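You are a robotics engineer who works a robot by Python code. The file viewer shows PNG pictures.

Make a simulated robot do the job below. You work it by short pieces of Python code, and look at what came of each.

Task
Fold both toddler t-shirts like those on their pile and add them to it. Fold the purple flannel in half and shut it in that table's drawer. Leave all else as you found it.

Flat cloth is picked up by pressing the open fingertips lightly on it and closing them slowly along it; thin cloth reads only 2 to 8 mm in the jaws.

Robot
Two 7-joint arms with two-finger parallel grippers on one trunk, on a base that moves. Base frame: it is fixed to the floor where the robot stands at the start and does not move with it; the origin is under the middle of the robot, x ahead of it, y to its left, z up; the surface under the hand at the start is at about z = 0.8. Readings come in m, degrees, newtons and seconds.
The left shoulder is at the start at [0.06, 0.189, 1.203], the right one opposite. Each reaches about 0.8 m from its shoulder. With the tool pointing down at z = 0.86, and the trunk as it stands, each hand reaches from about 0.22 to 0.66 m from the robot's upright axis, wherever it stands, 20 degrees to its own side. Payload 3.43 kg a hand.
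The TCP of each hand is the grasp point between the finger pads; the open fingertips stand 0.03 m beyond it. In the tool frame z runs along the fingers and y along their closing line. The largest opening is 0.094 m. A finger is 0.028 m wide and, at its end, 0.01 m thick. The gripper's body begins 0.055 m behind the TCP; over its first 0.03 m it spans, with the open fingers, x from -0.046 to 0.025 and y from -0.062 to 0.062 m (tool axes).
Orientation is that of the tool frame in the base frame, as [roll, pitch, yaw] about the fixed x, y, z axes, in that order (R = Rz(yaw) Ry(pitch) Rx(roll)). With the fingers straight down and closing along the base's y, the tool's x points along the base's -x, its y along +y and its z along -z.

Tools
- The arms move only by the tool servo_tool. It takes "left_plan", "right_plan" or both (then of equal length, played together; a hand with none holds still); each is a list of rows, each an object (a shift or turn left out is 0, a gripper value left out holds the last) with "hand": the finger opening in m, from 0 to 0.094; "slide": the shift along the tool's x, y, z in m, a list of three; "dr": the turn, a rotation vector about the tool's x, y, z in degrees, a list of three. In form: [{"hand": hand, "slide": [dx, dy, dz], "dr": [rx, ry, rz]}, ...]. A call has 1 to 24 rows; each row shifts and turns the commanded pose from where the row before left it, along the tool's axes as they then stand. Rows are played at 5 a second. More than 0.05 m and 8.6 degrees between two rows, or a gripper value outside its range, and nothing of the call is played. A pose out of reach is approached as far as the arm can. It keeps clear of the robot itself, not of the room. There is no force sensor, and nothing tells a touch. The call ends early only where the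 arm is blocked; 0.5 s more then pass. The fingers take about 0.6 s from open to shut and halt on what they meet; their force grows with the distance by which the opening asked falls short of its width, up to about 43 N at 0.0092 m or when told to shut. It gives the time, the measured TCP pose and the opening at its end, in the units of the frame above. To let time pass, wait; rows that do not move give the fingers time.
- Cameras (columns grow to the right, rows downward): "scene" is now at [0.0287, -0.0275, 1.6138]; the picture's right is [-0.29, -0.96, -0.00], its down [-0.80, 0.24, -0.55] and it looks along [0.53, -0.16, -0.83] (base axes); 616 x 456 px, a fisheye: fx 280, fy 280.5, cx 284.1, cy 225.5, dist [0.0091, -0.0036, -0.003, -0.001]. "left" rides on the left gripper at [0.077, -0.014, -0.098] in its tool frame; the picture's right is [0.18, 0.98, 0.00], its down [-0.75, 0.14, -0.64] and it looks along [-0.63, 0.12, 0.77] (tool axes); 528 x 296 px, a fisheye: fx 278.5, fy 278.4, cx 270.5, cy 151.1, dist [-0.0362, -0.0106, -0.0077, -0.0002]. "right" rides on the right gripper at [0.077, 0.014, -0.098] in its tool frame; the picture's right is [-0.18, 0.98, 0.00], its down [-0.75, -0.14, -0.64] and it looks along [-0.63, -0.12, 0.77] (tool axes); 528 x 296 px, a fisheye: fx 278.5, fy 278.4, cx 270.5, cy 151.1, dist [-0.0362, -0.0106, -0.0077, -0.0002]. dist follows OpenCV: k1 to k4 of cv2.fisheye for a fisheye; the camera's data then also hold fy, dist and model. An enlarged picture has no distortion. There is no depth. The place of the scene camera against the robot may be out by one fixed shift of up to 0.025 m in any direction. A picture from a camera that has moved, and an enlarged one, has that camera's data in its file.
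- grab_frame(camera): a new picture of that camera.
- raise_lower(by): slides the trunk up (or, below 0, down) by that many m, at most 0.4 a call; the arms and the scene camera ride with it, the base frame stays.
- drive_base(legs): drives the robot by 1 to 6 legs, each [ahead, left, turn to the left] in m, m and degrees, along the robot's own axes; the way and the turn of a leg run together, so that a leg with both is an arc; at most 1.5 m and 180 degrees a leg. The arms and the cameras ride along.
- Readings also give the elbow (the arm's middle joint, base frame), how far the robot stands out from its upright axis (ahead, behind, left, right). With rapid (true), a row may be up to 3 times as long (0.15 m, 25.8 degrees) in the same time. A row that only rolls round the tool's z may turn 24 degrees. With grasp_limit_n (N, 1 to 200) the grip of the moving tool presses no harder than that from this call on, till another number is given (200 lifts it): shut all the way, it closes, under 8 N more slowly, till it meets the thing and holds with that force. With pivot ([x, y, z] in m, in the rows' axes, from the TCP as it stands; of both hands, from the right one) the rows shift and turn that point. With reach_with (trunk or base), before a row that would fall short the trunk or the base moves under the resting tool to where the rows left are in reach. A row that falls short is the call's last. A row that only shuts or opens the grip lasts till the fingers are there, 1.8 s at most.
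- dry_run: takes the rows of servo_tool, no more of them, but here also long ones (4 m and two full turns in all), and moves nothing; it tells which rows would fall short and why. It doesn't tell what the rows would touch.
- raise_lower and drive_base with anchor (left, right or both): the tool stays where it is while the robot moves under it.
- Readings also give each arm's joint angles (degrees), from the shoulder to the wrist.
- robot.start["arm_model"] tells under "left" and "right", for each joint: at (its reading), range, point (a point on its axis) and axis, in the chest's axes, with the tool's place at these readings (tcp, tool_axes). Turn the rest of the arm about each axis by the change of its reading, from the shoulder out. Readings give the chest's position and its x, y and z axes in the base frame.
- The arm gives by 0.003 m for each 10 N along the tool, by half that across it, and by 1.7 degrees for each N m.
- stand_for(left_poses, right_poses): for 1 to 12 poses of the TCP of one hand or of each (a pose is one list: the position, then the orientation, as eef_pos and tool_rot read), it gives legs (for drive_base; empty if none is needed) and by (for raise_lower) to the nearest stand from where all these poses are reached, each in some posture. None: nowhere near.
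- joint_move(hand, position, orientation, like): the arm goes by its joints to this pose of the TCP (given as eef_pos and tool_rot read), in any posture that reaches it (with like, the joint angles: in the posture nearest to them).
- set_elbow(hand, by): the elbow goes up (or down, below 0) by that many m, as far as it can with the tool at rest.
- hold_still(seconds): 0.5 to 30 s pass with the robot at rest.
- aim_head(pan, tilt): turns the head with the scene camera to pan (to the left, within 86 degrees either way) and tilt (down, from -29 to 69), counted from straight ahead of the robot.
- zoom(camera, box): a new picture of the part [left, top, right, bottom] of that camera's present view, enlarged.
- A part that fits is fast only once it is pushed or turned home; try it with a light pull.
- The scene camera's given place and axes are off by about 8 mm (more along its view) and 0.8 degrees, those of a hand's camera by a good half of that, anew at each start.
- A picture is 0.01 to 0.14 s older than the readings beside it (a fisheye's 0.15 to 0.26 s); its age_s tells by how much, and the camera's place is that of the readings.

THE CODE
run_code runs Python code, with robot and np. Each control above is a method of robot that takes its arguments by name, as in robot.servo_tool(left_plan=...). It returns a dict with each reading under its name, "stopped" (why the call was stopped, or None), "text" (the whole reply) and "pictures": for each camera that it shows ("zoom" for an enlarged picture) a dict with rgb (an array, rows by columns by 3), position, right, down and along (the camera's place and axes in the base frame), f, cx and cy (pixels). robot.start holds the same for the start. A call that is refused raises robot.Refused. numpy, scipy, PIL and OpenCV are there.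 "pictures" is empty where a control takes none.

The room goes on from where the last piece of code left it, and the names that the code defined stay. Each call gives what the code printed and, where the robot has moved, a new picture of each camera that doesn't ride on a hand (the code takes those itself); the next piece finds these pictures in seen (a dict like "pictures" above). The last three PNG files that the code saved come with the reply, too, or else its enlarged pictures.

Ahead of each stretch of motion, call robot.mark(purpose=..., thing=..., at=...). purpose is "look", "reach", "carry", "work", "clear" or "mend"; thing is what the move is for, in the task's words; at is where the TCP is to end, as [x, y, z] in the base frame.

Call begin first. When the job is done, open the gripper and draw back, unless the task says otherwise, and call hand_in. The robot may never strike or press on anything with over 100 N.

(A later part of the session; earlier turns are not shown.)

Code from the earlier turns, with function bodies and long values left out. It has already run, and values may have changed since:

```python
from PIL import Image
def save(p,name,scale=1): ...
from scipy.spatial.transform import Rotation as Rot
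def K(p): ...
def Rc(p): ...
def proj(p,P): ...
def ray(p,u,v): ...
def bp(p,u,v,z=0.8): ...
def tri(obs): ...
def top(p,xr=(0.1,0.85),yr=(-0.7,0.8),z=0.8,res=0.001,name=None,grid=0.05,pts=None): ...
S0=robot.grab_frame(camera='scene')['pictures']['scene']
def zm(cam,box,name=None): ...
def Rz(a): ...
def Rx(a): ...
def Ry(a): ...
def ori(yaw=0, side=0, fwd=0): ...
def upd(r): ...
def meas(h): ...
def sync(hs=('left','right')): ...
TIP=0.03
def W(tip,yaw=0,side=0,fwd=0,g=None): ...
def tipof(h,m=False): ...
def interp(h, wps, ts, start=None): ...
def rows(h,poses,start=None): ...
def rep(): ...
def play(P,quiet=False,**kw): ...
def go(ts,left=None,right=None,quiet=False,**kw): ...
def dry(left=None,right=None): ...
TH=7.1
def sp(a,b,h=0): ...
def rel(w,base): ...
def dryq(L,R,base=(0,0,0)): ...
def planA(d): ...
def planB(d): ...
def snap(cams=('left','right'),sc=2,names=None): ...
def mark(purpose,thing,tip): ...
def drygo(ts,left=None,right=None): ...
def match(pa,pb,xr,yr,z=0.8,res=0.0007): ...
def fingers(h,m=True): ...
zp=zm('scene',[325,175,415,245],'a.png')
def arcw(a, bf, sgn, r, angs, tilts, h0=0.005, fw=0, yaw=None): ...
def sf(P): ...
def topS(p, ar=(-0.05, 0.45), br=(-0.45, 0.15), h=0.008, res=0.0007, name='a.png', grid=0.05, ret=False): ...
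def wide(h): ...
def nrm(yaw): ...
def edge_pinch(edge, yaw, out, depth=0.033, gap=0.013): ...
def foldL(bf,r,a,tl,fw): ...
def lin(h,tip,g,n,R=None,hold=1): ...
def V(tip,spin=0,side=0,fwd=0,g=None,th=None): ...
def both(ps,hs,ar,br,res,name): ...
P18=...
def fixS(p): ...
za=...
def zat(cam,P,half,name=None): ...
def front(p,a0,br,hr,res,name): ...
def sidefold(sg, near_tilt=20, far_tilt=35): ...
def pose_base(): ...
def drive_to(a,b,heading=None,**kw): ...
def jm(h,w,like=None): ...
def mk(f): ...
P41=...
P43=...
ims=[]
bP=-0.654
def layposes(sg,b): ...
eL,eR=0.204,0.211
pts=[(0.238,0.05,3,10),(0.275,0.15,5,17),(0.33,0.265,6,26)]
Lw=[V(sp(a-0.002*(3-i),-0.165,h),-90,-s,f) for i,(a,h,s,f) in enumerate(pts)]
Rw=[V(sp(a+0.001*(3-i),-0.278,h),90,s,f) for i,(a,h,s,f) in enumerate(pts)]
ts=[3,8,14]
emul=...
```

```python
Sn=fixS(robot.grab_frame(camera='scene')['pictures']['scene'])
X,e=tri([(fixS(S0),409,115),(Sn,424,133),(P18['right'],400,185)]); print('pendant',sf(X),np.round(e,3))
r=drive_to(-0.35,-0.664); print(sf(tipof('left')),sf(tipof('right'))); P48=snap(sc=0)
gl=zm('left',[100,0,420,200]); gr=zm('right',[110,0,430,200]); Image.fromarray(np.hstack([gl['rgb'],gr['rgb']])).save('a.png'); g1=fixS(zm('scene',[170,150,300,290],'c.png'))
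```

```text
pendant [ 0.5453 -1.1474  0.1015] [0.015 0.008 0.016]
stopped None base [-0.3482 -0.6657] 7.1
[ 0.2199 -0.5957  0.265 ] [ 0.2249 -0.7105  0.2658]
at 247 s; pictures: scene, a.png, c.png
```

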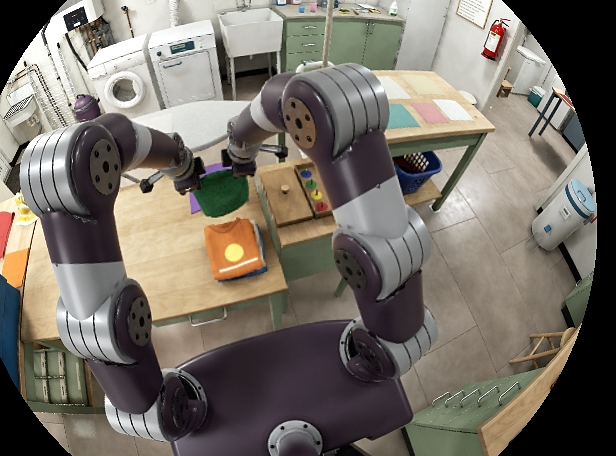

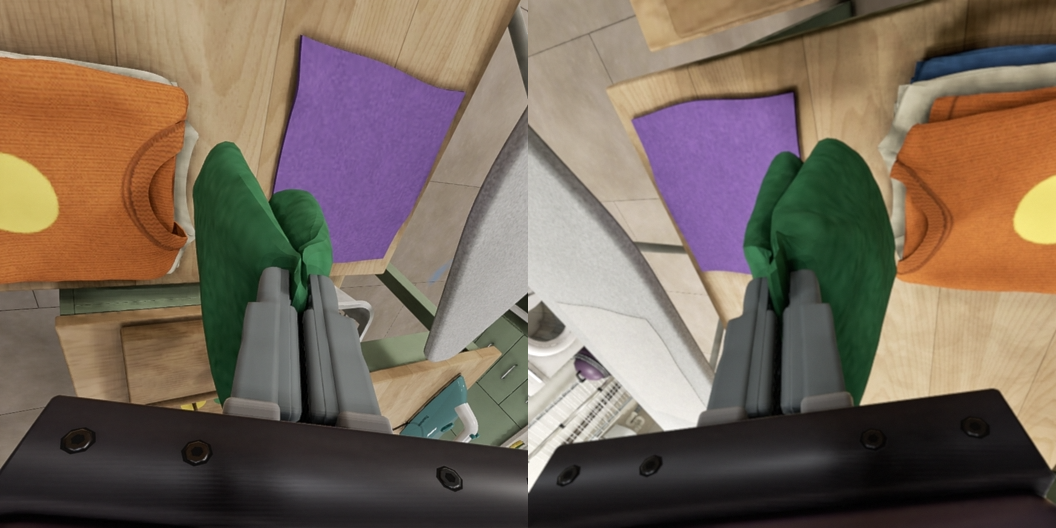

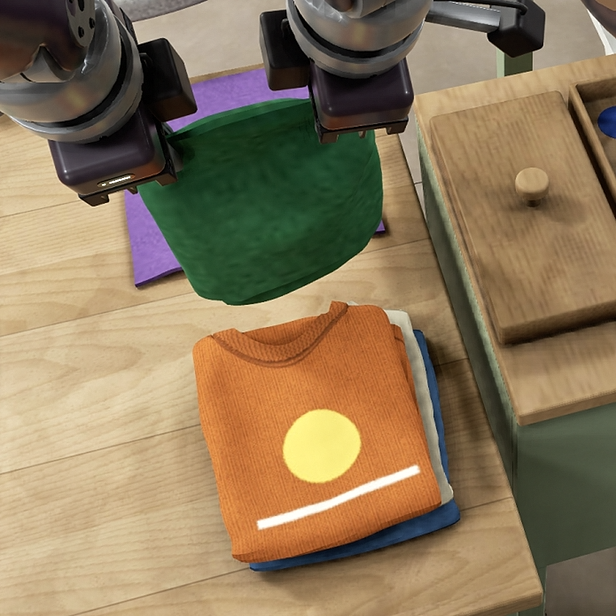

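```python
for nm,obs in [('or shoulderL',[(g1,193,343),(gl,186,95)]),('or neckR',[(g1,343,301),(gl,186,239),(gr,362,167)]),('or shoulderR',[(g1,383,310),(gr,376,126)]),('or neckfront',[(g1,285,367),(gl,122,180),(gr,424,215)]),('hemL',[(g1,197,293),(gl,222,142)]),('hemR',[(g1,378,240),(gr,302,138)])]:
    X,e=tri(obs); print(nm,sf(X),np.round(e,4))
both([g1,wide('left'),wide('right')],[0.062]*3,(-0.03,0.3),(-0.79,-0.52),0.0006,'a.png')
```

```text
or shoulderL [ 0.2226 -0.5672  0.0605] [0.0014 0.0014]
or neckR [ 0.2297 -0.6852  0.0572] [0.0018 0.0034 0.0041]
or shoulderR [ 0.2222 -0.7129  0.0459] [0.0044 0.0044]
or neckfront [ 0.18   -0.6341  0.0531] [0.0045 0.0048 0.0043]
hemL [ 0.2381 -0.5824  0.1017] [0.0018 0.0018]
hemR [ 0.2688 -0.7222  0.0808] [0.0063 0.0063]
at 248 s; pictures: tmp.png, a.png
```

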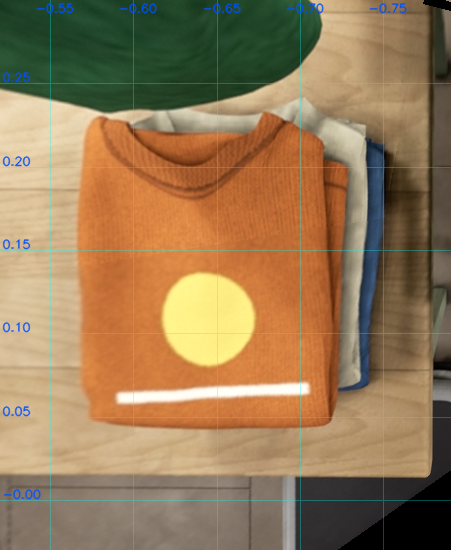

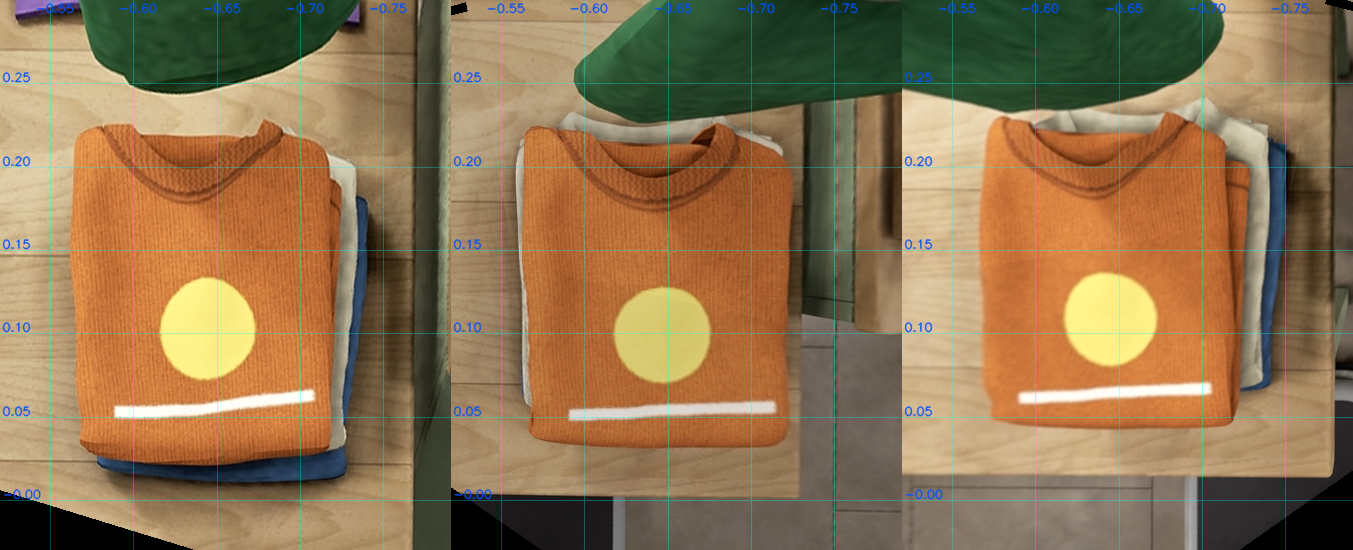

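```python
bP=-0.648
pts=[(0.222,0.23,28),(0.205,0.20,31),(0.155,0.185,35),(0.10,0.148,40),(0.072,0.11,44),(0.063,0.082,46)]
Lw=[V(sp(a,bP+0.057,h),-90,-6,f) for a,h,f in pts]; Rw=[V(sp(a+0.003,bP-0.057,h),90,6,f) for a,h,f in pts]
ts=[3,6,9,13,16,20]
if drygo(ts,Lw,Rw):
    r=go(ts,Lw,Rw); P49=snap(sc=0)
    gl=zm('left',[120,0,420,220]); gr=zm('right',[110,0,410,220]); Image.fromarray(np.hstack([gl['rgb'],gr['rgb']])).save('a.png'); g1=fixS(zm('scene',[180,190,290,300],'c.png'))
```

```text
every row is in reach
left tip [ 0.368  -0.4106  0.8822] err mm [-0.4  0.2  0.4] rot err [-0.   0.4 -0.2] w 0.0064 q [-28.0, 2.1, 89.9, 85.8, -157.0, 44.0, 97.2]
right tip [ 0.3855 -0.523   0.8822] err mm [-0.1  0.6  0.3] rot err [-0.2  0.3 -0.1] w 0.0072 q [-35.4, 1.6, 92.3, 78.8, -146.1, 39.9, 92.5]
at 254 s; pictures: scene, a.png, c.png
```

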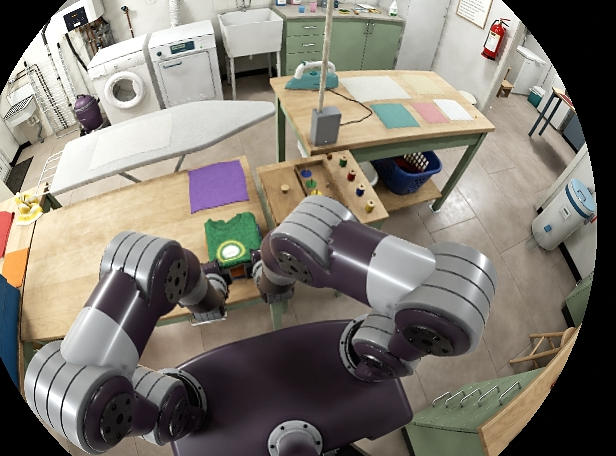

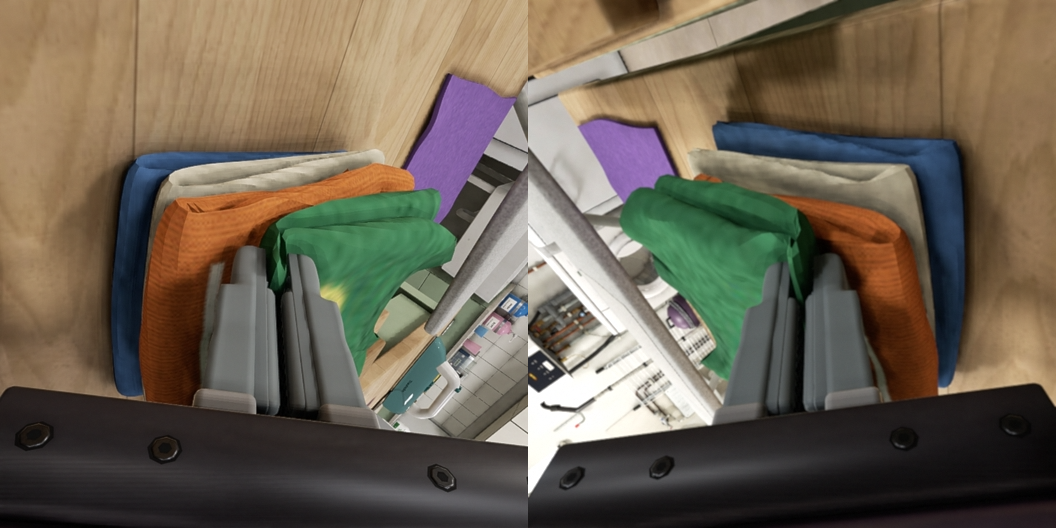

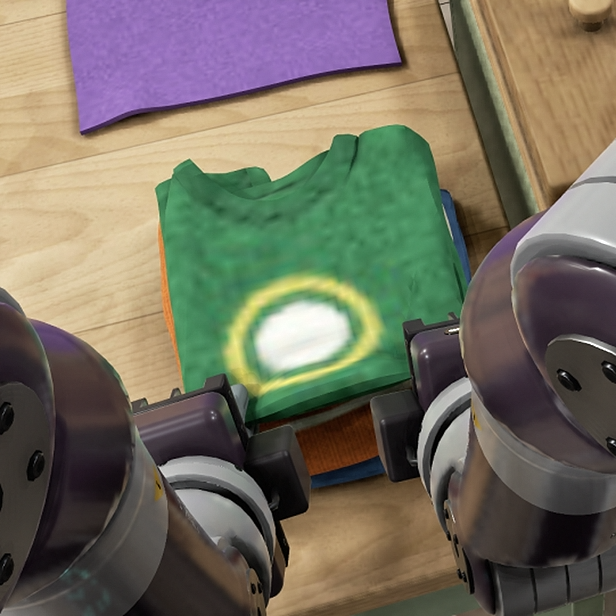

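```python
for nm,obs in [('gr neckL',[(g1,189,159),(gl,455,238)]),('gr hemL',[(g1,156,187),(gl,438,190)]),('gr shR',[(g1,405,126),(gr,95,215)]),('or shL',[(g1,158,225),(gl,412,170)])]:
    X,e=tri(obs); print(nm,sf(X),np.round(e,4))
both([g1,g1],[0.085,0.06],(-0.03,0.3),(-0.79,-0.52),0.0006,'a.png')
```

```text
gr neckL [ 0.2212 -0.5931  0.1016] [0.003 0.003]
gr hemL [ 0.2235 -0.5712  0.0767] [0.0001 0.0001]
gr shR [ 0.2078 -0.7229  0.0983] [0.0003 0.0003]
or shL [ 0.2082 -0.5654  0.0602] [0.0007 0.0007]
at 254 s; pictures: tmp.png, a.png
```

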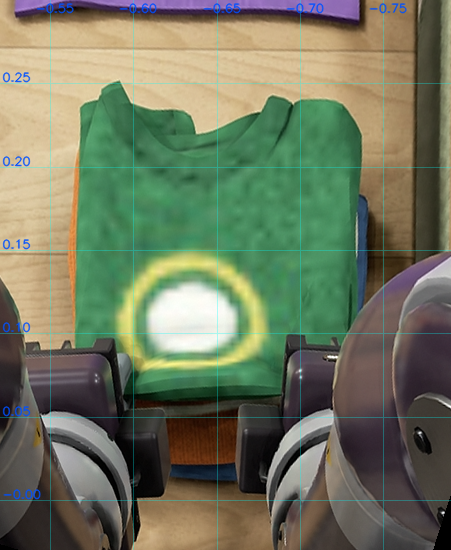

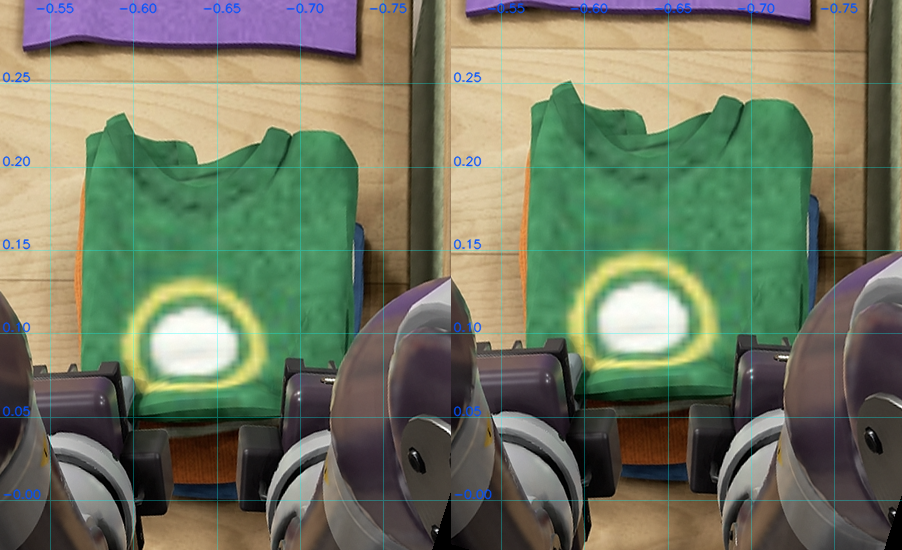

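```python
pts=[(0.061,0.083,46,0.026),(0.012,0.082,38,0.026),(0.0,0.13,25,0.03),(0.02,0.175,15,0.035)]
Lw=[V(sp(a,bP+0.057+0.012*max(i-1,0),h),-90,-6,f,g=g) for i,(a,h,f,g) in enumerate(pts)]; Rw=[V(sp(a+0.003,bP-0.057-0.012*max(i-1,0),h),90,6,f,g=g) for i,(a,h,f,g) in enumerate(pts)]
ts=[2,7,11,14]
if drygo(ts,Lw,Rw):
    mark('clear','green toddler t-shirt',Lw[-1][0])
    r=go(ts,Lw,Rw); P50=snap(sc=0)
    gl=zm('left',[220,0,528,220]); gr=zm('right',[0,0,320,220]); Image.fromarray(np.hstack([gl['rgb'],gr['rgb']])).save('a.png'); g1=fixS(zm('scene',[180,190,290,300],'c.png'))
```

```text
every row is in reach
left tip [ 0.3227 -0.391   0.9756] err mm [-0.2  1.2  0.6] rot err [-0.1 -0.1 -0.3] w 0.035 q [-15.1, -4.6, 51.9, 111.8, -159.3, -5.0, 85.2]
right tip [ 0.345  -0.5502  0.9746] err mm [-1.   2.4 -0.4] rot err [-0.1 -0.1 -0.1] w 0.0354 q [-22.2, 11.9, 30.2, 122.2, -134.5, 0.5, 67.5]
at 260 s; pictures: scene, a.png, c.png
```

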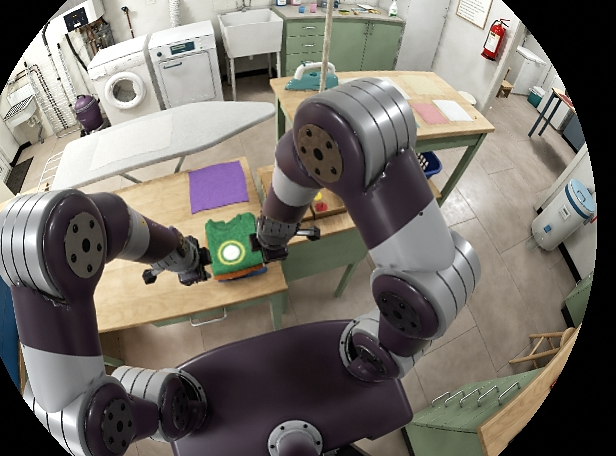

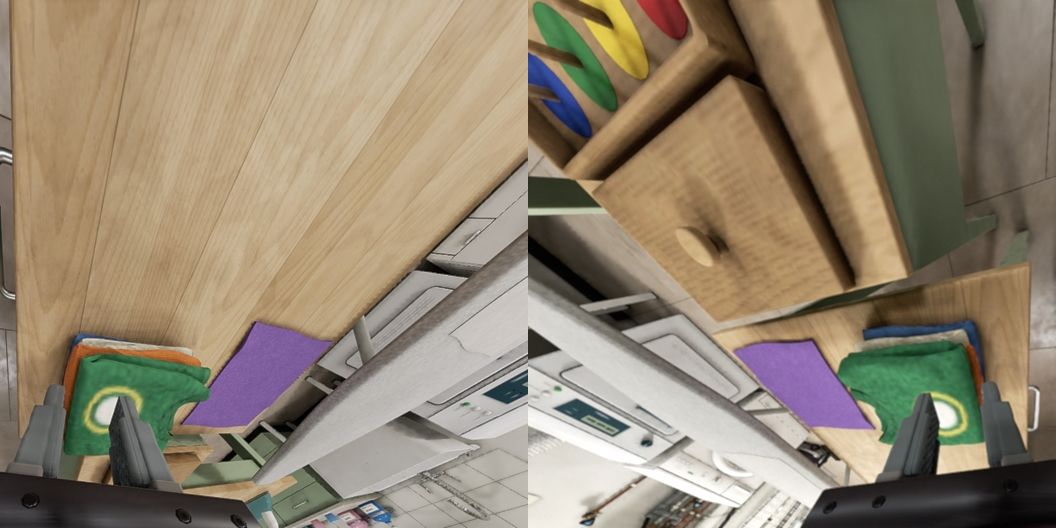

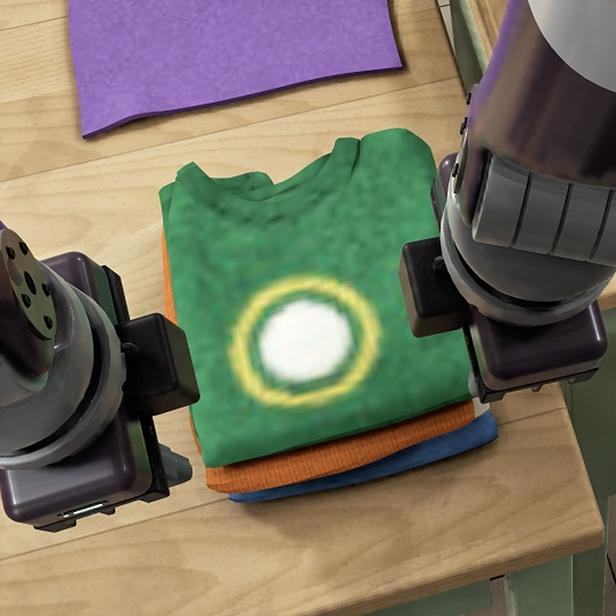

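```python
gl=zat('left',sp(0.13,-0.62,0.07),75,'a.png'); gr=zat('right',sp(0.13,-0.68,0.07),75,'b.png')
```

```text
left (334, 89) [258, 13, 408, 163]
right (207, 86) [131, 11, 281, 161]
at 260 s; pictures: a.png, b.png
```

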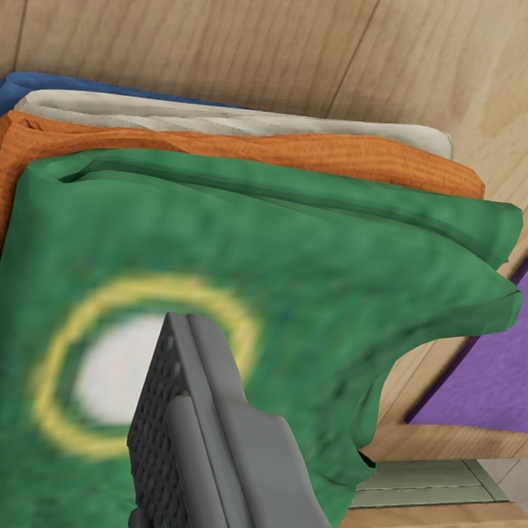

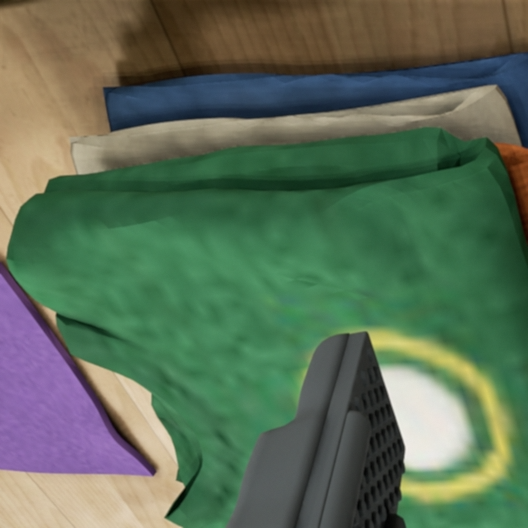

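```python
for nm,obs in [('neckL',[(g1,191,162),(gl,520,293),(gr,168,517)]),('neckR',[(g1,343,138),(gr,57,316)]),('ring far',[(g1,293,278),(gl,255,345),(gr,305,400)]),('ring near',[(g1,318,402),(gl,40,398),(gr,503,438)]),('fold L',[(g1,205,465),(gl,22,170)]),('hemL',[(g1,159,187),(gl,521,208)])]:
    X,e=tri(obs); print(nm,sf(X),np.round(e,4))
g2=fixS(zm('scene',[170,145,270,230])); fl=zat('left',sp(0.43,-0.63,0),60); fr=zat('right',sp(0.43,-0.63,0),60)
both([g2,wide('left'),wide('right')],[0.003]*3,(0.27,0.62),(-0.79,-0.48),0.0007,'a.png')
zm('scene',[160,280,300,345],'b.png');
```

```text
neckL [ 0.2248 -0.5937  0.0975] [0.002  0.0016 0.0019]
neckR [ 0.2299 -0.6869  0.0796] [0.0017 0.0017]
ring far [ 0.1473 -0.637   0.0705] [0.0028 0.0014 0.0014]
ring near [ 0.0546 -0.6392  0.0957] [0.0063 0.0029 0.0038]
fold L [ 0.0387 -0.5715  0.0809] [0.0016 0.0016]
hemL [ 0.229  -0.5723  0.0728] [0.0009 0.0009]
left (447, 87) [386, 26, 506, 146]
right (102, 102) [42, 42, 162, 162]
at 260 s; pictures: tmp.png, a.png, b.png
```

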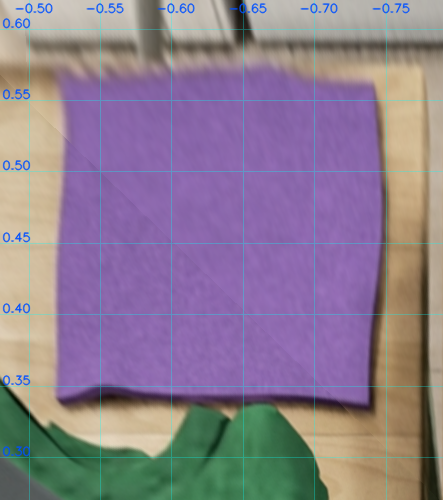

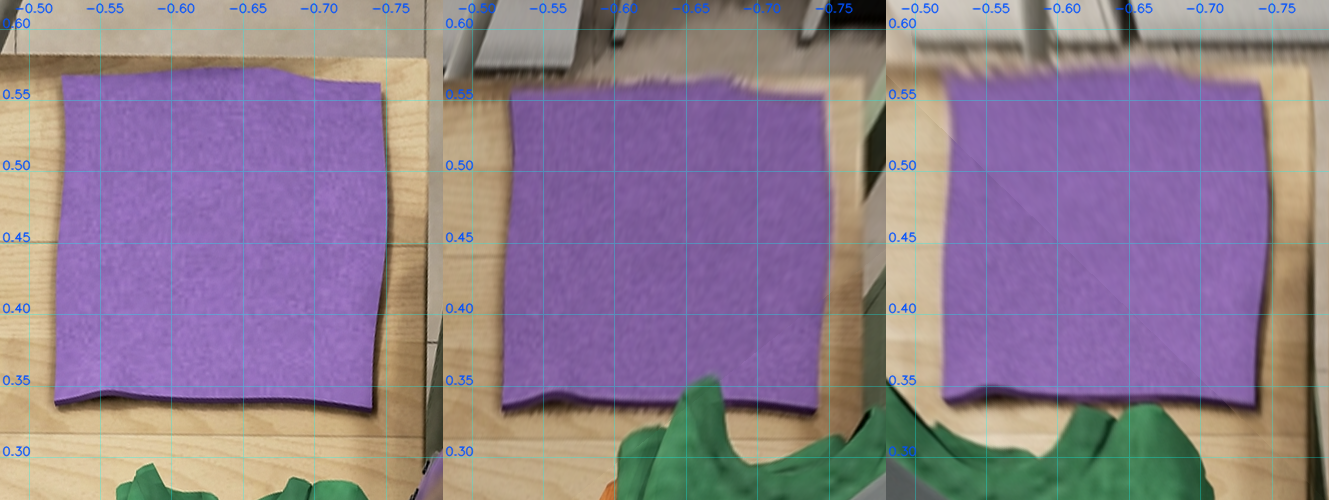

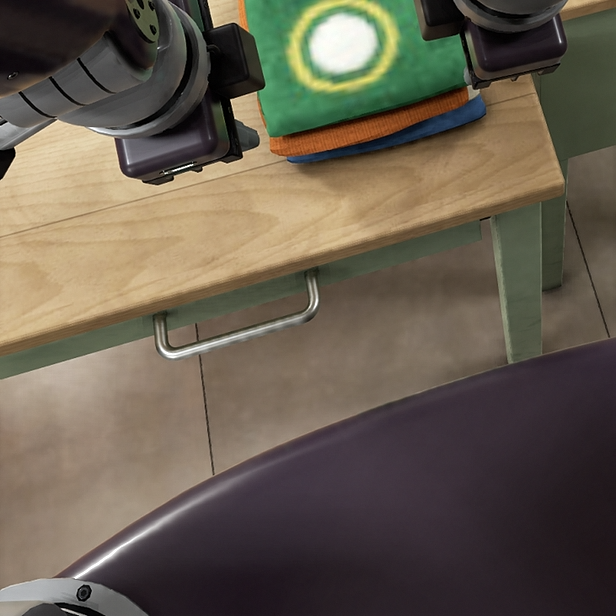

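```python
gs=fixS(zm('scene',[160,280,300,345],'a.png')); 
hl=zat('left',sp(-0.04,-0.48,-0.07),55,'b.png'); hr=zat('right',sp(-0.04,-0.48,-0.07),45,'c.png')
print('leg foot',sf(bp(gs,510,362,0)),sf(bp(gs,540,355,0)))
Sn=fixS(robot.grab_frame(camera='scene')['pictures']['scene'])
Sp=fixS(seen['scene']) if False else None
print('knob',[ (sf(X),np.round(e,3)) for X,e in [tri([(fixS(P_),u,v) for P_,u,v in [(za,0,0)][:0]]+[(g1,0,0)][:0]+[(P50['right'],0,0)][:0]+[(fixS(zp),514,30),(zm('right',[0,0,320,220]),168,245)])]])
```

```text
left (187, -70) [132, 0, 242, 10]
right (368, 134) [322, 89, 412, 179]
leg foot [ 0.027  -0.7212 -0.8   ] [ 0.0236 -0.7645 -0.8   ]
knob [(array([ 0.2605, -0.8557,  0.1051]), array([0.002, 0.002]))]
at 260 s; pictures: a.png, b.png, c.png
```

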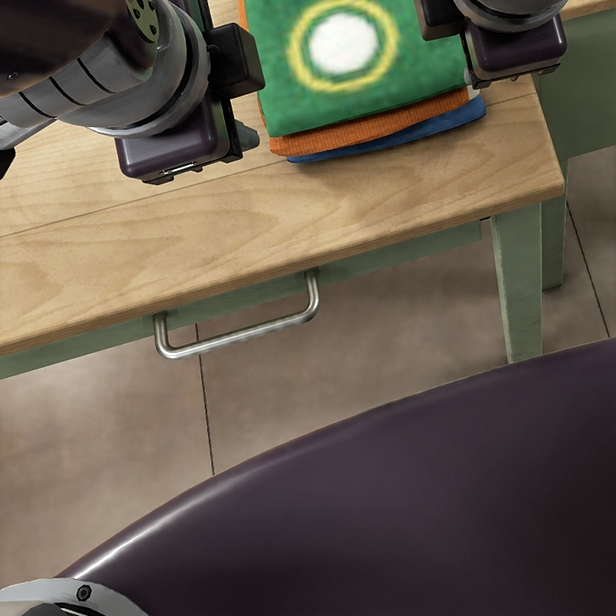

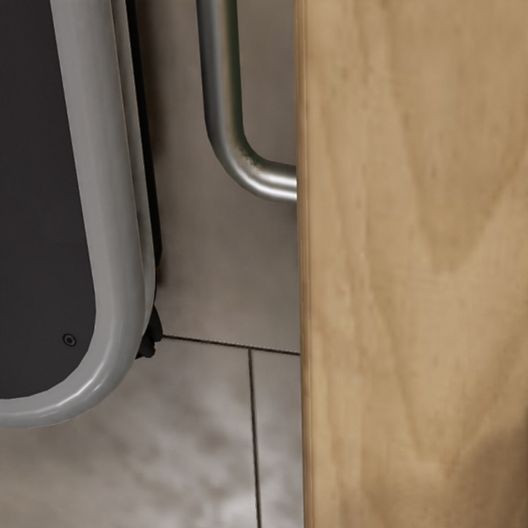

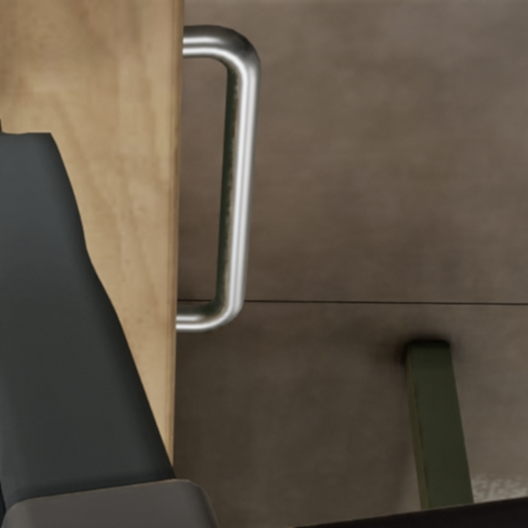

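```python
for nm,obs in [('handle R',[(gs,312,312),(hr,240,50)]),('handle L',[(gs,167,351),(hr,227,312),(hl,238,168)]),('hL2',[(hr,227,312),(hl,238,168)])]:
    X,e=tri(obs); print(nm,sf(X),np.round(e,4))
X,e=tri([(gs,312,312),(hr,240,50)]); hh=X[2]
print('post roots',sf(bp(gs,312,272,hh)),sf(bp(gs,159,318,hh)))
print('base front corner',sf(bp(hl,155,250,0.2)),sf(bp(hl,150,250,0.3)))
def chk(L,R,ar,br):
    x,y,h=pose_base(); kw={}
    for hnd,w in(('left',L),('right',R)):
        if w is not None: kw[hnd+'_poses']=[[float(v) for v in t-TIP*Q[:,2]]+[float(v) for v in Rot.from_matrix(Q).as_euler('xyz',degrees=True)] for t,Q,g in emul(w,ar,br)]
    return robot.stand_for(**kw)['text'].replace('\n',' ')
for ar in (-0.26,-0.24,-0.22):
    print(ar,chk([V(sp(0.35,-0.555,0),-90,0,0),V(sp(0.36,-0.555,0.03),-90,0,2)],[V(sp(0.35,-0.71,0),90,0,0),V(sp(0.36,-0.71,0.03),90,0,2)],ar,-0.632))
```

```text
handle R [-0.038  -0.5542 -0.0954] [0.003 0.003]
handle L [-4.620e-02 -5.089e-01  3.000e-04] [0.0493 0.0204 0.0348]
hL2 [-0.0348 -0.5411  0.01  ] [0.0019 0.0019]
post roots [-0.0085 -0.5617 -0.0954] [-0.0089 -0.436  -0.0954]
base front corner [-0.1193 -0.7418 -0.6   ] [-0.1118 -0.7123 -0.5   ]
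-0.26 legs: [[0.375, 0.225, 0.0]] by: 0.0
-0.24 legs: [[0.075, 0.0, 0.0]] by: -0.1
-0.22 legs: [[0.075, 0.0, 0.0]] by: -0.1
at 260 s; pictures: scene
```

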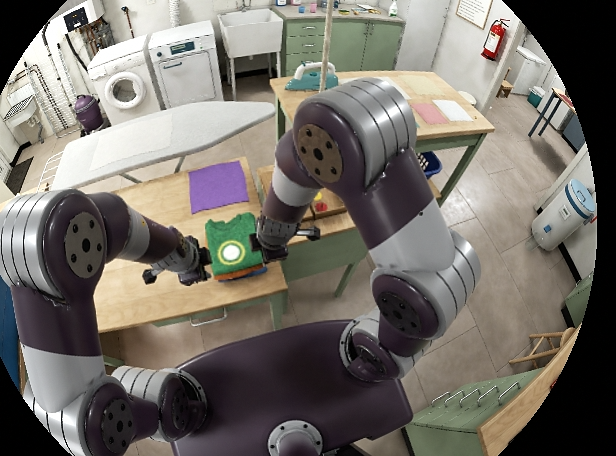

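```python
ok=None
for s in (4,8,12):
    Lw=[V(sp(0.05,-0.53,0.18),-90,s*0.7,14,g=0.04),V(sp(0.11,-0.52,0.18),-90,s,6),V(sp(0.18,-0.55,0.17),-90,s*0.5,3),V(sp(0.225,-0.587,0.155),-90,0,6,g=0.046)]
    Rw=[V(sp(0.05,-0.77,0.18),90,-s*0.7,14,g=0.04),V(sp(0.11,-0.79,0.18),90,-s,6),V(sp(0.18,-0.77,0.17),90,-s*0.5,3),V(sp(0.225,-0.742,0.155),90,0,6,g=0.046)]
    print(s,end=' ')
    if drygo([4,8,12,16],Lw,Rw): ok=(Lw,Rw); break
```

```text
4 every row is in reach
at 260 s; pictures: scene
```

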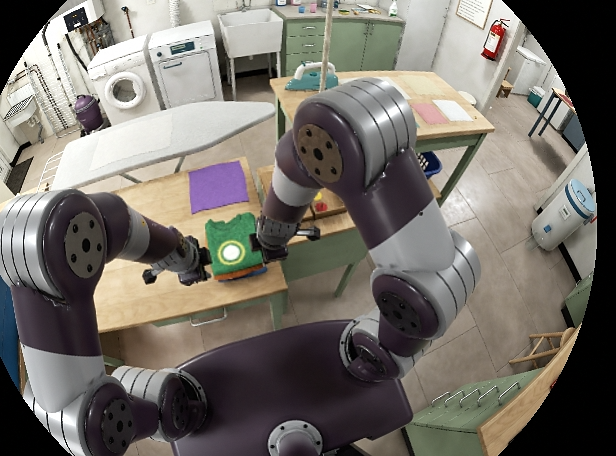

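```python
mark('reach','purple flannel',sp(0.35,-0.555,0))
r=drive_to(-0.252,-0.632); print(sf(tipof('left')),sf(tipof('right')))
for s in (4,8,12):
    Lw=[V(sp(0.15,-0.50,0.18),-90,s*0.7,14,g=0.04),V(sp(0.21,-0.49,0.175),-90,s,6),V(sp(0.28,-0.52,0.15),-90,s*0.5,4),V(sp(0.345,-0.55,0.07),-90,0,7,g=0.046)]
    Rw=[V(sp(0.15,-0.735,0.18),90,-s*0.7,14,g=0.04),V(sp(0.21,-0.755,0.175),90,-s,6),V(sp(0.28,-0.735,0.15),90,-s*0.5,4),V(sp(0.345,-0.708,0.07),90,0,7,g=0.046)]
    if drygo([3,7,11,16],Lw,Rw):
        r=go([3,7,11,16],Lw,Rw); P51=snap(sc=0)
        both([wide('left'),wide('right')],[0.004]*2,(0.25,0.6),(-0.82,-0.46),0.0006,'a.png'); Image.fromarray(np.hstack([P51['left']['rgb'],P51['right']['rgb']])).save('b.png'); break
```

```text
stopped None base [-0.2571 -0.6311] 6.8
[ 0.1164 -0.5337  0.174 ] [ 0.1199 -0.6935  0.1746]
every row is in reach
left tip [ 0.6434 -0.3354  0.8714] err mm [ 0.1 -0.3  1.4] rot err [ 0.1  0.  -0. ] w 0.0457 q [-11.9, 77.2, -16.0, 76.2, -2.9, 35.8, -75.7]
right tip [ 0.6616 -0.4929  0.8688] err mm [-1.3 -0.9 -1.2] rot err [-0.1 -0.1  0. ] w 0.0462 q [-12.5, 77.3, -15.5, 75.7, -2.8, 35.4, -75.4]
at 266 s; pictures: scene, tmp.png, a.png, b.png
```

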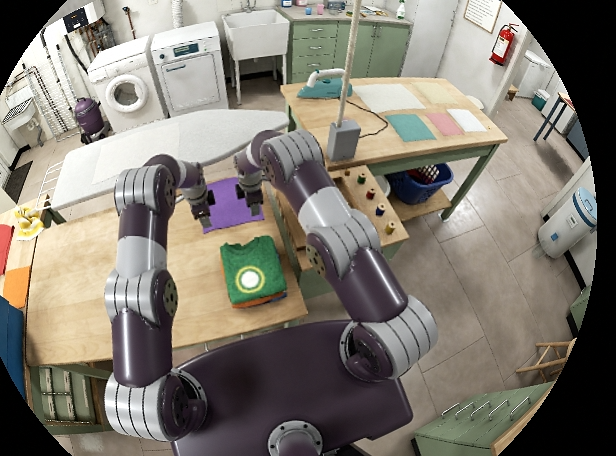

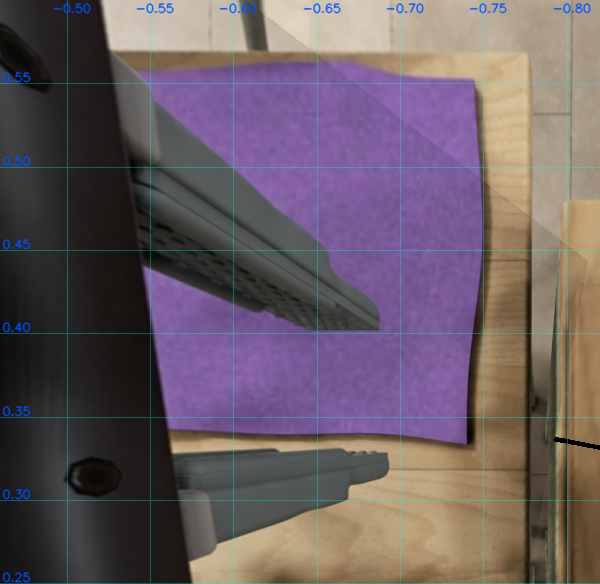

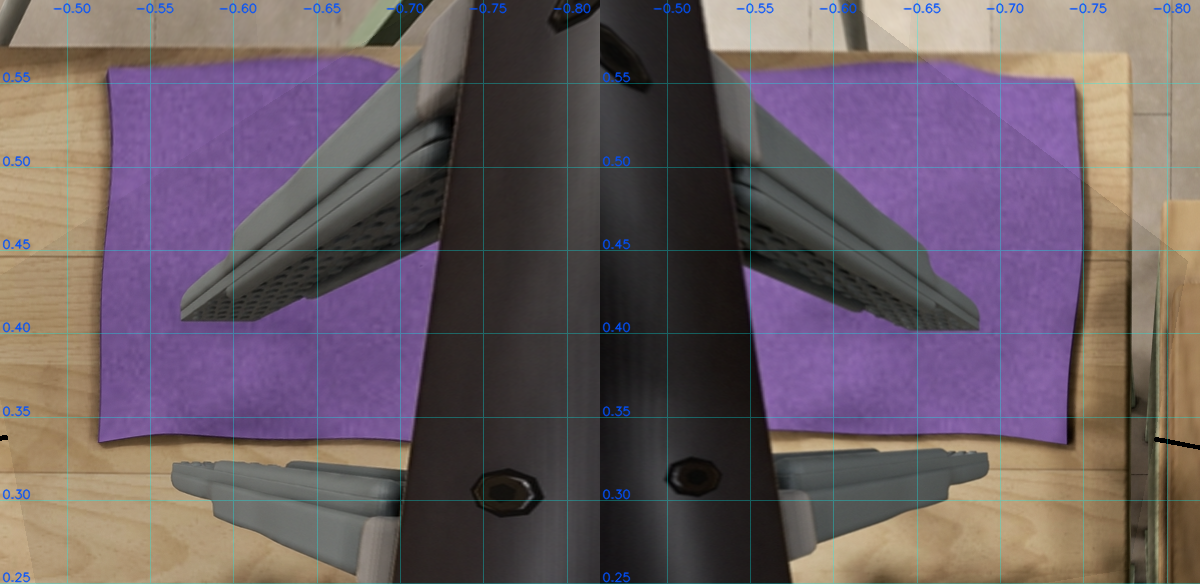

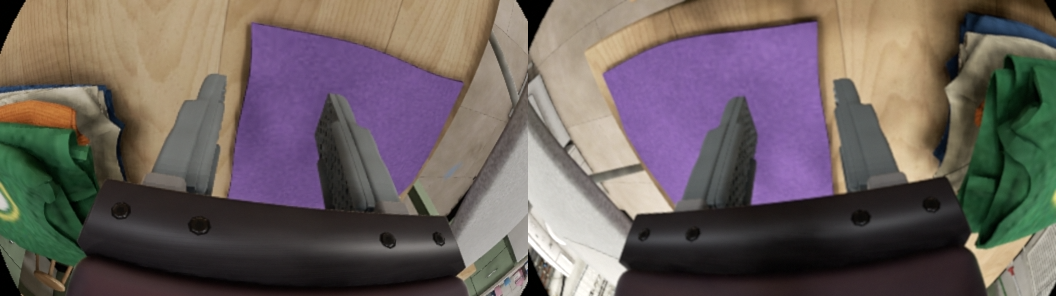

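```python
aE=0.338
Lw=[V(sp(aE+0.008,-0.545,0.025),-90,0,4,g=0.042),V(sp(aE+0.008,-0.545,-0.0003),-90,0,2)]
Rw=[V(sp(aE+0.008,-0.714,0.025),90,0,4,g=0.042),V(sp(aE+0.008,-0.714,-0.0005),90,0,2)]
if drygo([3,7],Lw,Rw):
    r=go([3,7],Lw,Rw); Pa=snap(sc=0)
    r=play({'left':lin('left',sp(aE+0.017,-0.545,-0.0003),0,7),'right':lin('right',sp(aE+0.017,-0.714,-0.0005),0,7)}); P52=snap(sc=0)
    Image.fromarray(np.vstack([np.hstack([Pa['left']['rgb'],Pa['right']['rgb']]),np.hstack([P52['left']['rgb'],P52['right']['rgb']])])).save('a.png')
    b1=zm('left',[190,10,370,190]); b2=zm('right',[170,10,350,190]); Image.fromarray(np.hstack([b1['rgb'],b2['rgb']])).save('b.png')
    zm('scene',[205,220,305,320],'c.png')
```

```text
every row is in reach
left tip [ 0.6431 -0.3311  0.8029] err mm [-0.7 -1.2  3.2] rot err [ 0.3 -0.2 -0. ] w 0.0418 q [-11.0, 91.3, -15.4, 58.2, -1.0, 43.6, -78.2]
right tip [ 0.6636 -0.4982  0.8027] err mm [-1.3 -0.5  3.2] rot err [ 0.2 -0.5  0.1] w 0.042 q [-11.4, 91.2, -14.9, 57.9, -0.6, 43.4, -78.4]
left tip [ 0.65   -0.3296  0.804 ] err mm [-2.8 -0.7  4.3] rot err [ 0.  -0.3  0.1] w 0.0087 q [-10.8, 93.6, -16.0, 53.5, -0.7, 46.6, -78.7]
right tip [ 0.6722 -0.4965  0.8038] err mm [-1.6  0.1  4.3] rot err [ 0.2 -0.5  0.1] w 0.0063 q [-11.2, 93.8, -15.7, 52.7, -0.6, 46.7, -78.7]
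at 270 s; pictures: scene, a.png, b.png, c.png
```

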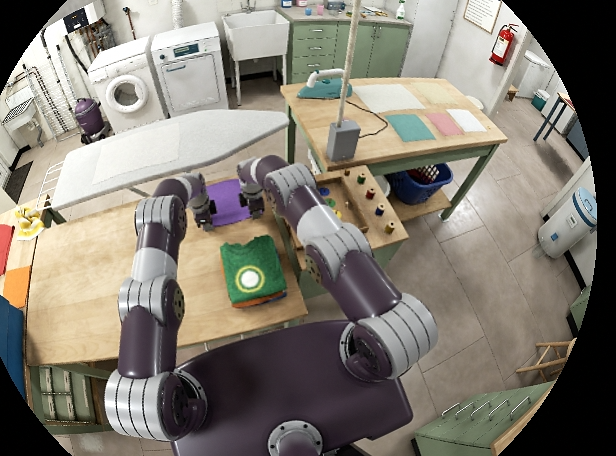

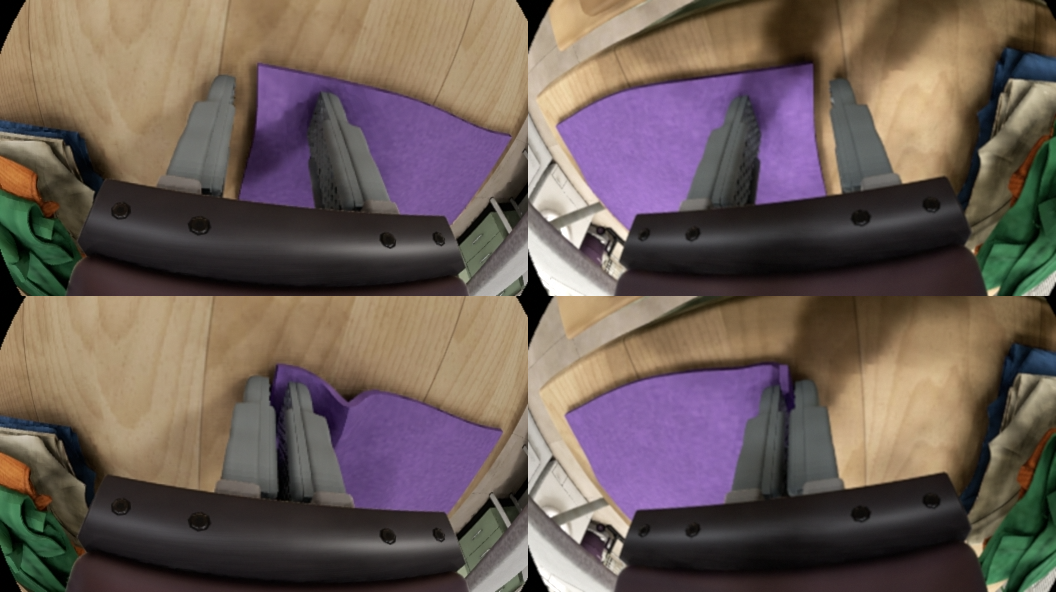

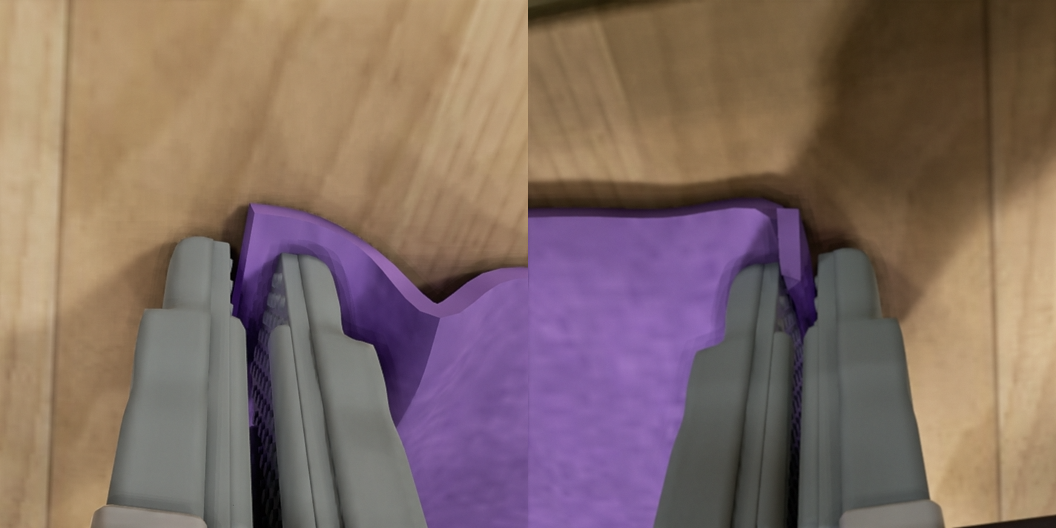

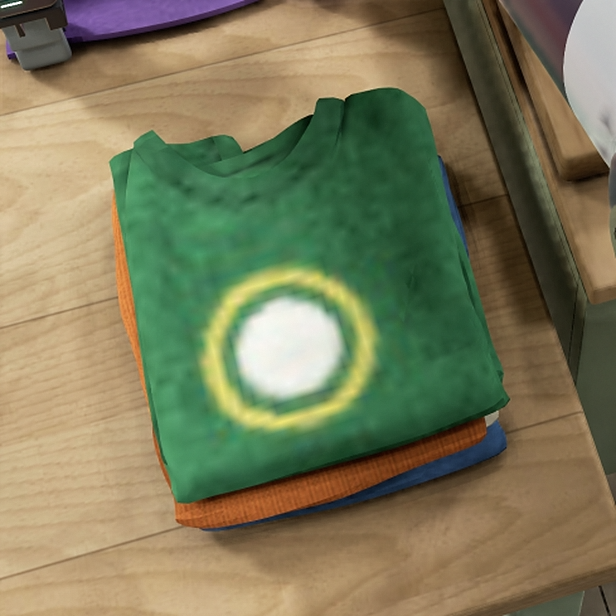

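```python
Lw=[V(sp(0.355,-0.545,0.05),-90,0,6)]; Rw=[V(sp(0.355,-0.714,0.05),90,0,6)]
if drygo([5],Lw,Rw):
    mark('carry','purple flannel',sp(0.1,-0.3,0.1))
    r=go([5],Lw,Rw); b1=zm('left',[170,0,400,210]); b2=zm('right',[140,0,370,210]); Image.fromarray(np.hstack([b1['rgb'],b2['rgb']])).save('b.png'); zm('scene',[185,160,285,250],'c.png')
```

```text
every row is in reach
left tip [ 0.6523 -0.3295  0.853 ] err mm [-0.3 -0.6  3. ] rot err [ 0.1  0.  -0. ] w 0.0023 q [-11.1, 81.4, -14.7, 68.6, -2.0, 38.7, -77.3]
right tip [ 0.6712 -0.4961  0.8507] err mm [-2.4  0.4  0.7] rot err [ 0.1 -0.1  0.1] w 0.0037 q [-11.5, 81.2, -14.1, 68.5, -1.8, 38.2, -77.3]
at 272 s; pictures: scene, b.png, c.png
```

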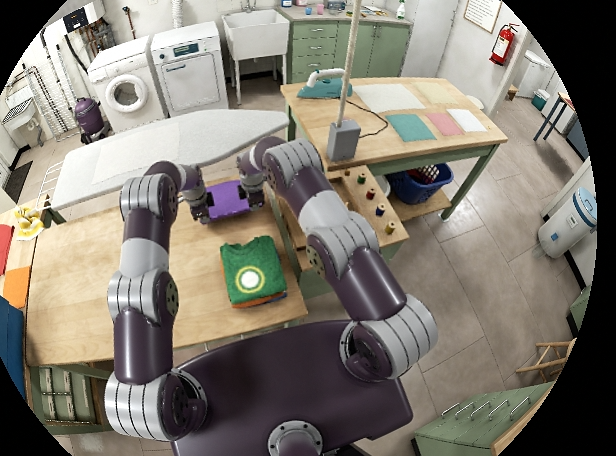

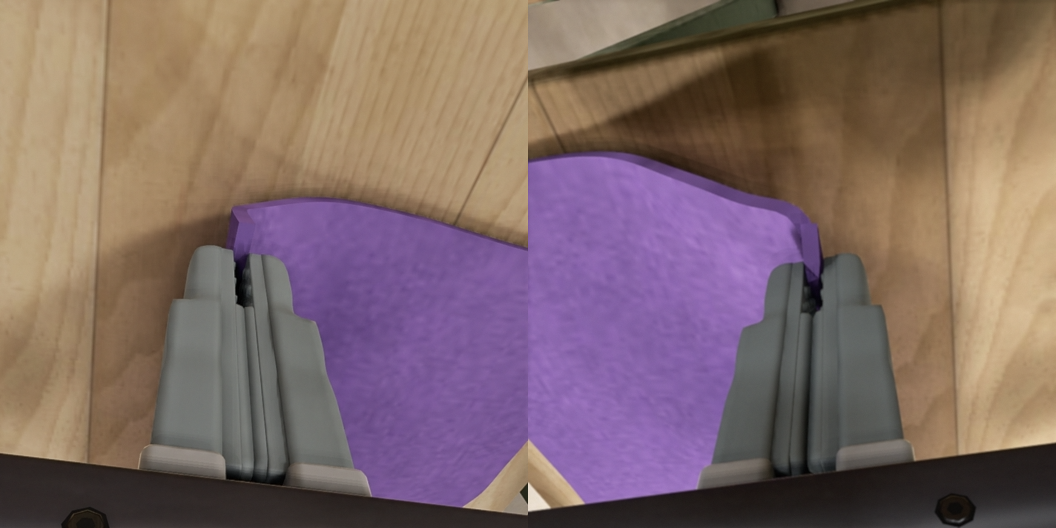

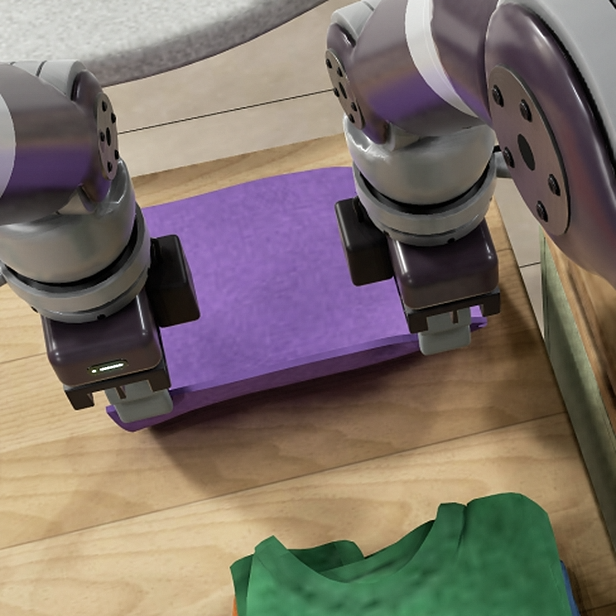

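```python
Lw=[V(sp(0.365,-0.545,0.14),-90,0,13),V(sp(0.375,-0.545,0.25),-90,0,24)]; Rw=[V(sp(0.365,-0.714,0.14),90,0,13),V(sp(0.375,-0.714,0.25),90,0,24)]
if drygo([4,9],Lw,Rw):
    r=go([4,9],Lw,Rw); b1=zm('left',[170,0,400,210]); b2=zm('right',[140,0,370,210]); Image.fromarray(np.hstack([b1['rgb'],b2['rgb']])).save('b.png'); zm('scene',[170,130,290,250],'c.png')
    for ar in (-0.5,-0.55,-0.6):
        for f in (35,50,65):
            w=[V(sp(-0.08,-0.498,0.1),90,0,25),V(sp(-0.08,-0.498,-0.05),90,0,f),V(sp(-0.03,-0.498,-0.104),90,0,f)]+[V(sp(-0.03-x,-0.498,-0.104),90,0,f) for x in (0.06,0.12,0.16,0.2,0.24)]
            print(ar,f,dryq(None,emul(w,ar,-0.33)))
```

```text
every row is in reach
left tip [ 0.6706 -0.3279  1.0522] err mm [-1.8 -1.4  2.3] rot err [-0.   0.3  0.1] w 0.0023 q [-12.3, 51.8, -15.4, 91.4, -10.4, 29.3, -69.5]
right tip [ 0.6907 -0.4952  1.0489] err mm [-2.8 -1.1 -1.1] rot err [ 0.1 -0.1 -0. ] w 0.0037 q [-12.8, 51.3, -14.6, 91.7, -10.8, 28.4, -68.9]
-0.5 35 right hand would fall short: row 2, 3, 4, 5, 6, 7, 8 (row 2: joint 3, 5 at its end (1 is at the shoulder) short by 0.115 m and 8.0 degrees
-0.5 50 right hand would fall short: row 2, 3, 4, 5, 6, 7, 8 (row 2: joint 3, 5 at its end (1 is at the shoulder) short by 0.139 m and 22.0 degrees
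-0.5 65 right hand would fall short: row 2, 3, 4, 5, 6, 7, 8 (row 2: joint 3, 5 at its end (1 is at the shoulder) short by 0.152 m and 37.0 degrees
-0.55 35 right hand would fall short: row 2, 3, 4, 5, 6, 7, 8 (row 2: joint 3, 5 at its end (1 is at the shoulder) short by 0.077 m and 5.0 degrees
-0.55 50 right hand would fall short: row 2, 3, 4, 5, 6, 7, 8 (row 2: joint 3 at its end (1 is at the shoulder) short by 0.147 m and 24.0 degrees
-0.55 65 right hand would fall short: row 7, 8 (row 7: the arm would meet the robot's body short by 0.039 m and 0.0 degrees
-0.6 35 right hand would fall short: row 2, 5, 6, 7, 8 (row 2: joint 3 at its end (1 is at the shoulder) short by 0.092 m and 6.0 degrees
-0.6 50 right hand would fall short: row 2, 3, 4, 5, 6, 7, 8 (row 2: joint 3 at its end (1 is at the shoulder) short by 0.125 m and 20.0 degrees
-0.6 65 right hand would fall short: row 2, 3, 4, 5, 6, 7, 8 (row 2: joint 3 at its end (1 is at the shoulder) short by 0.142 m and 34.0 degrees
at 277 s; pictures: scene, b.png, c.png
```

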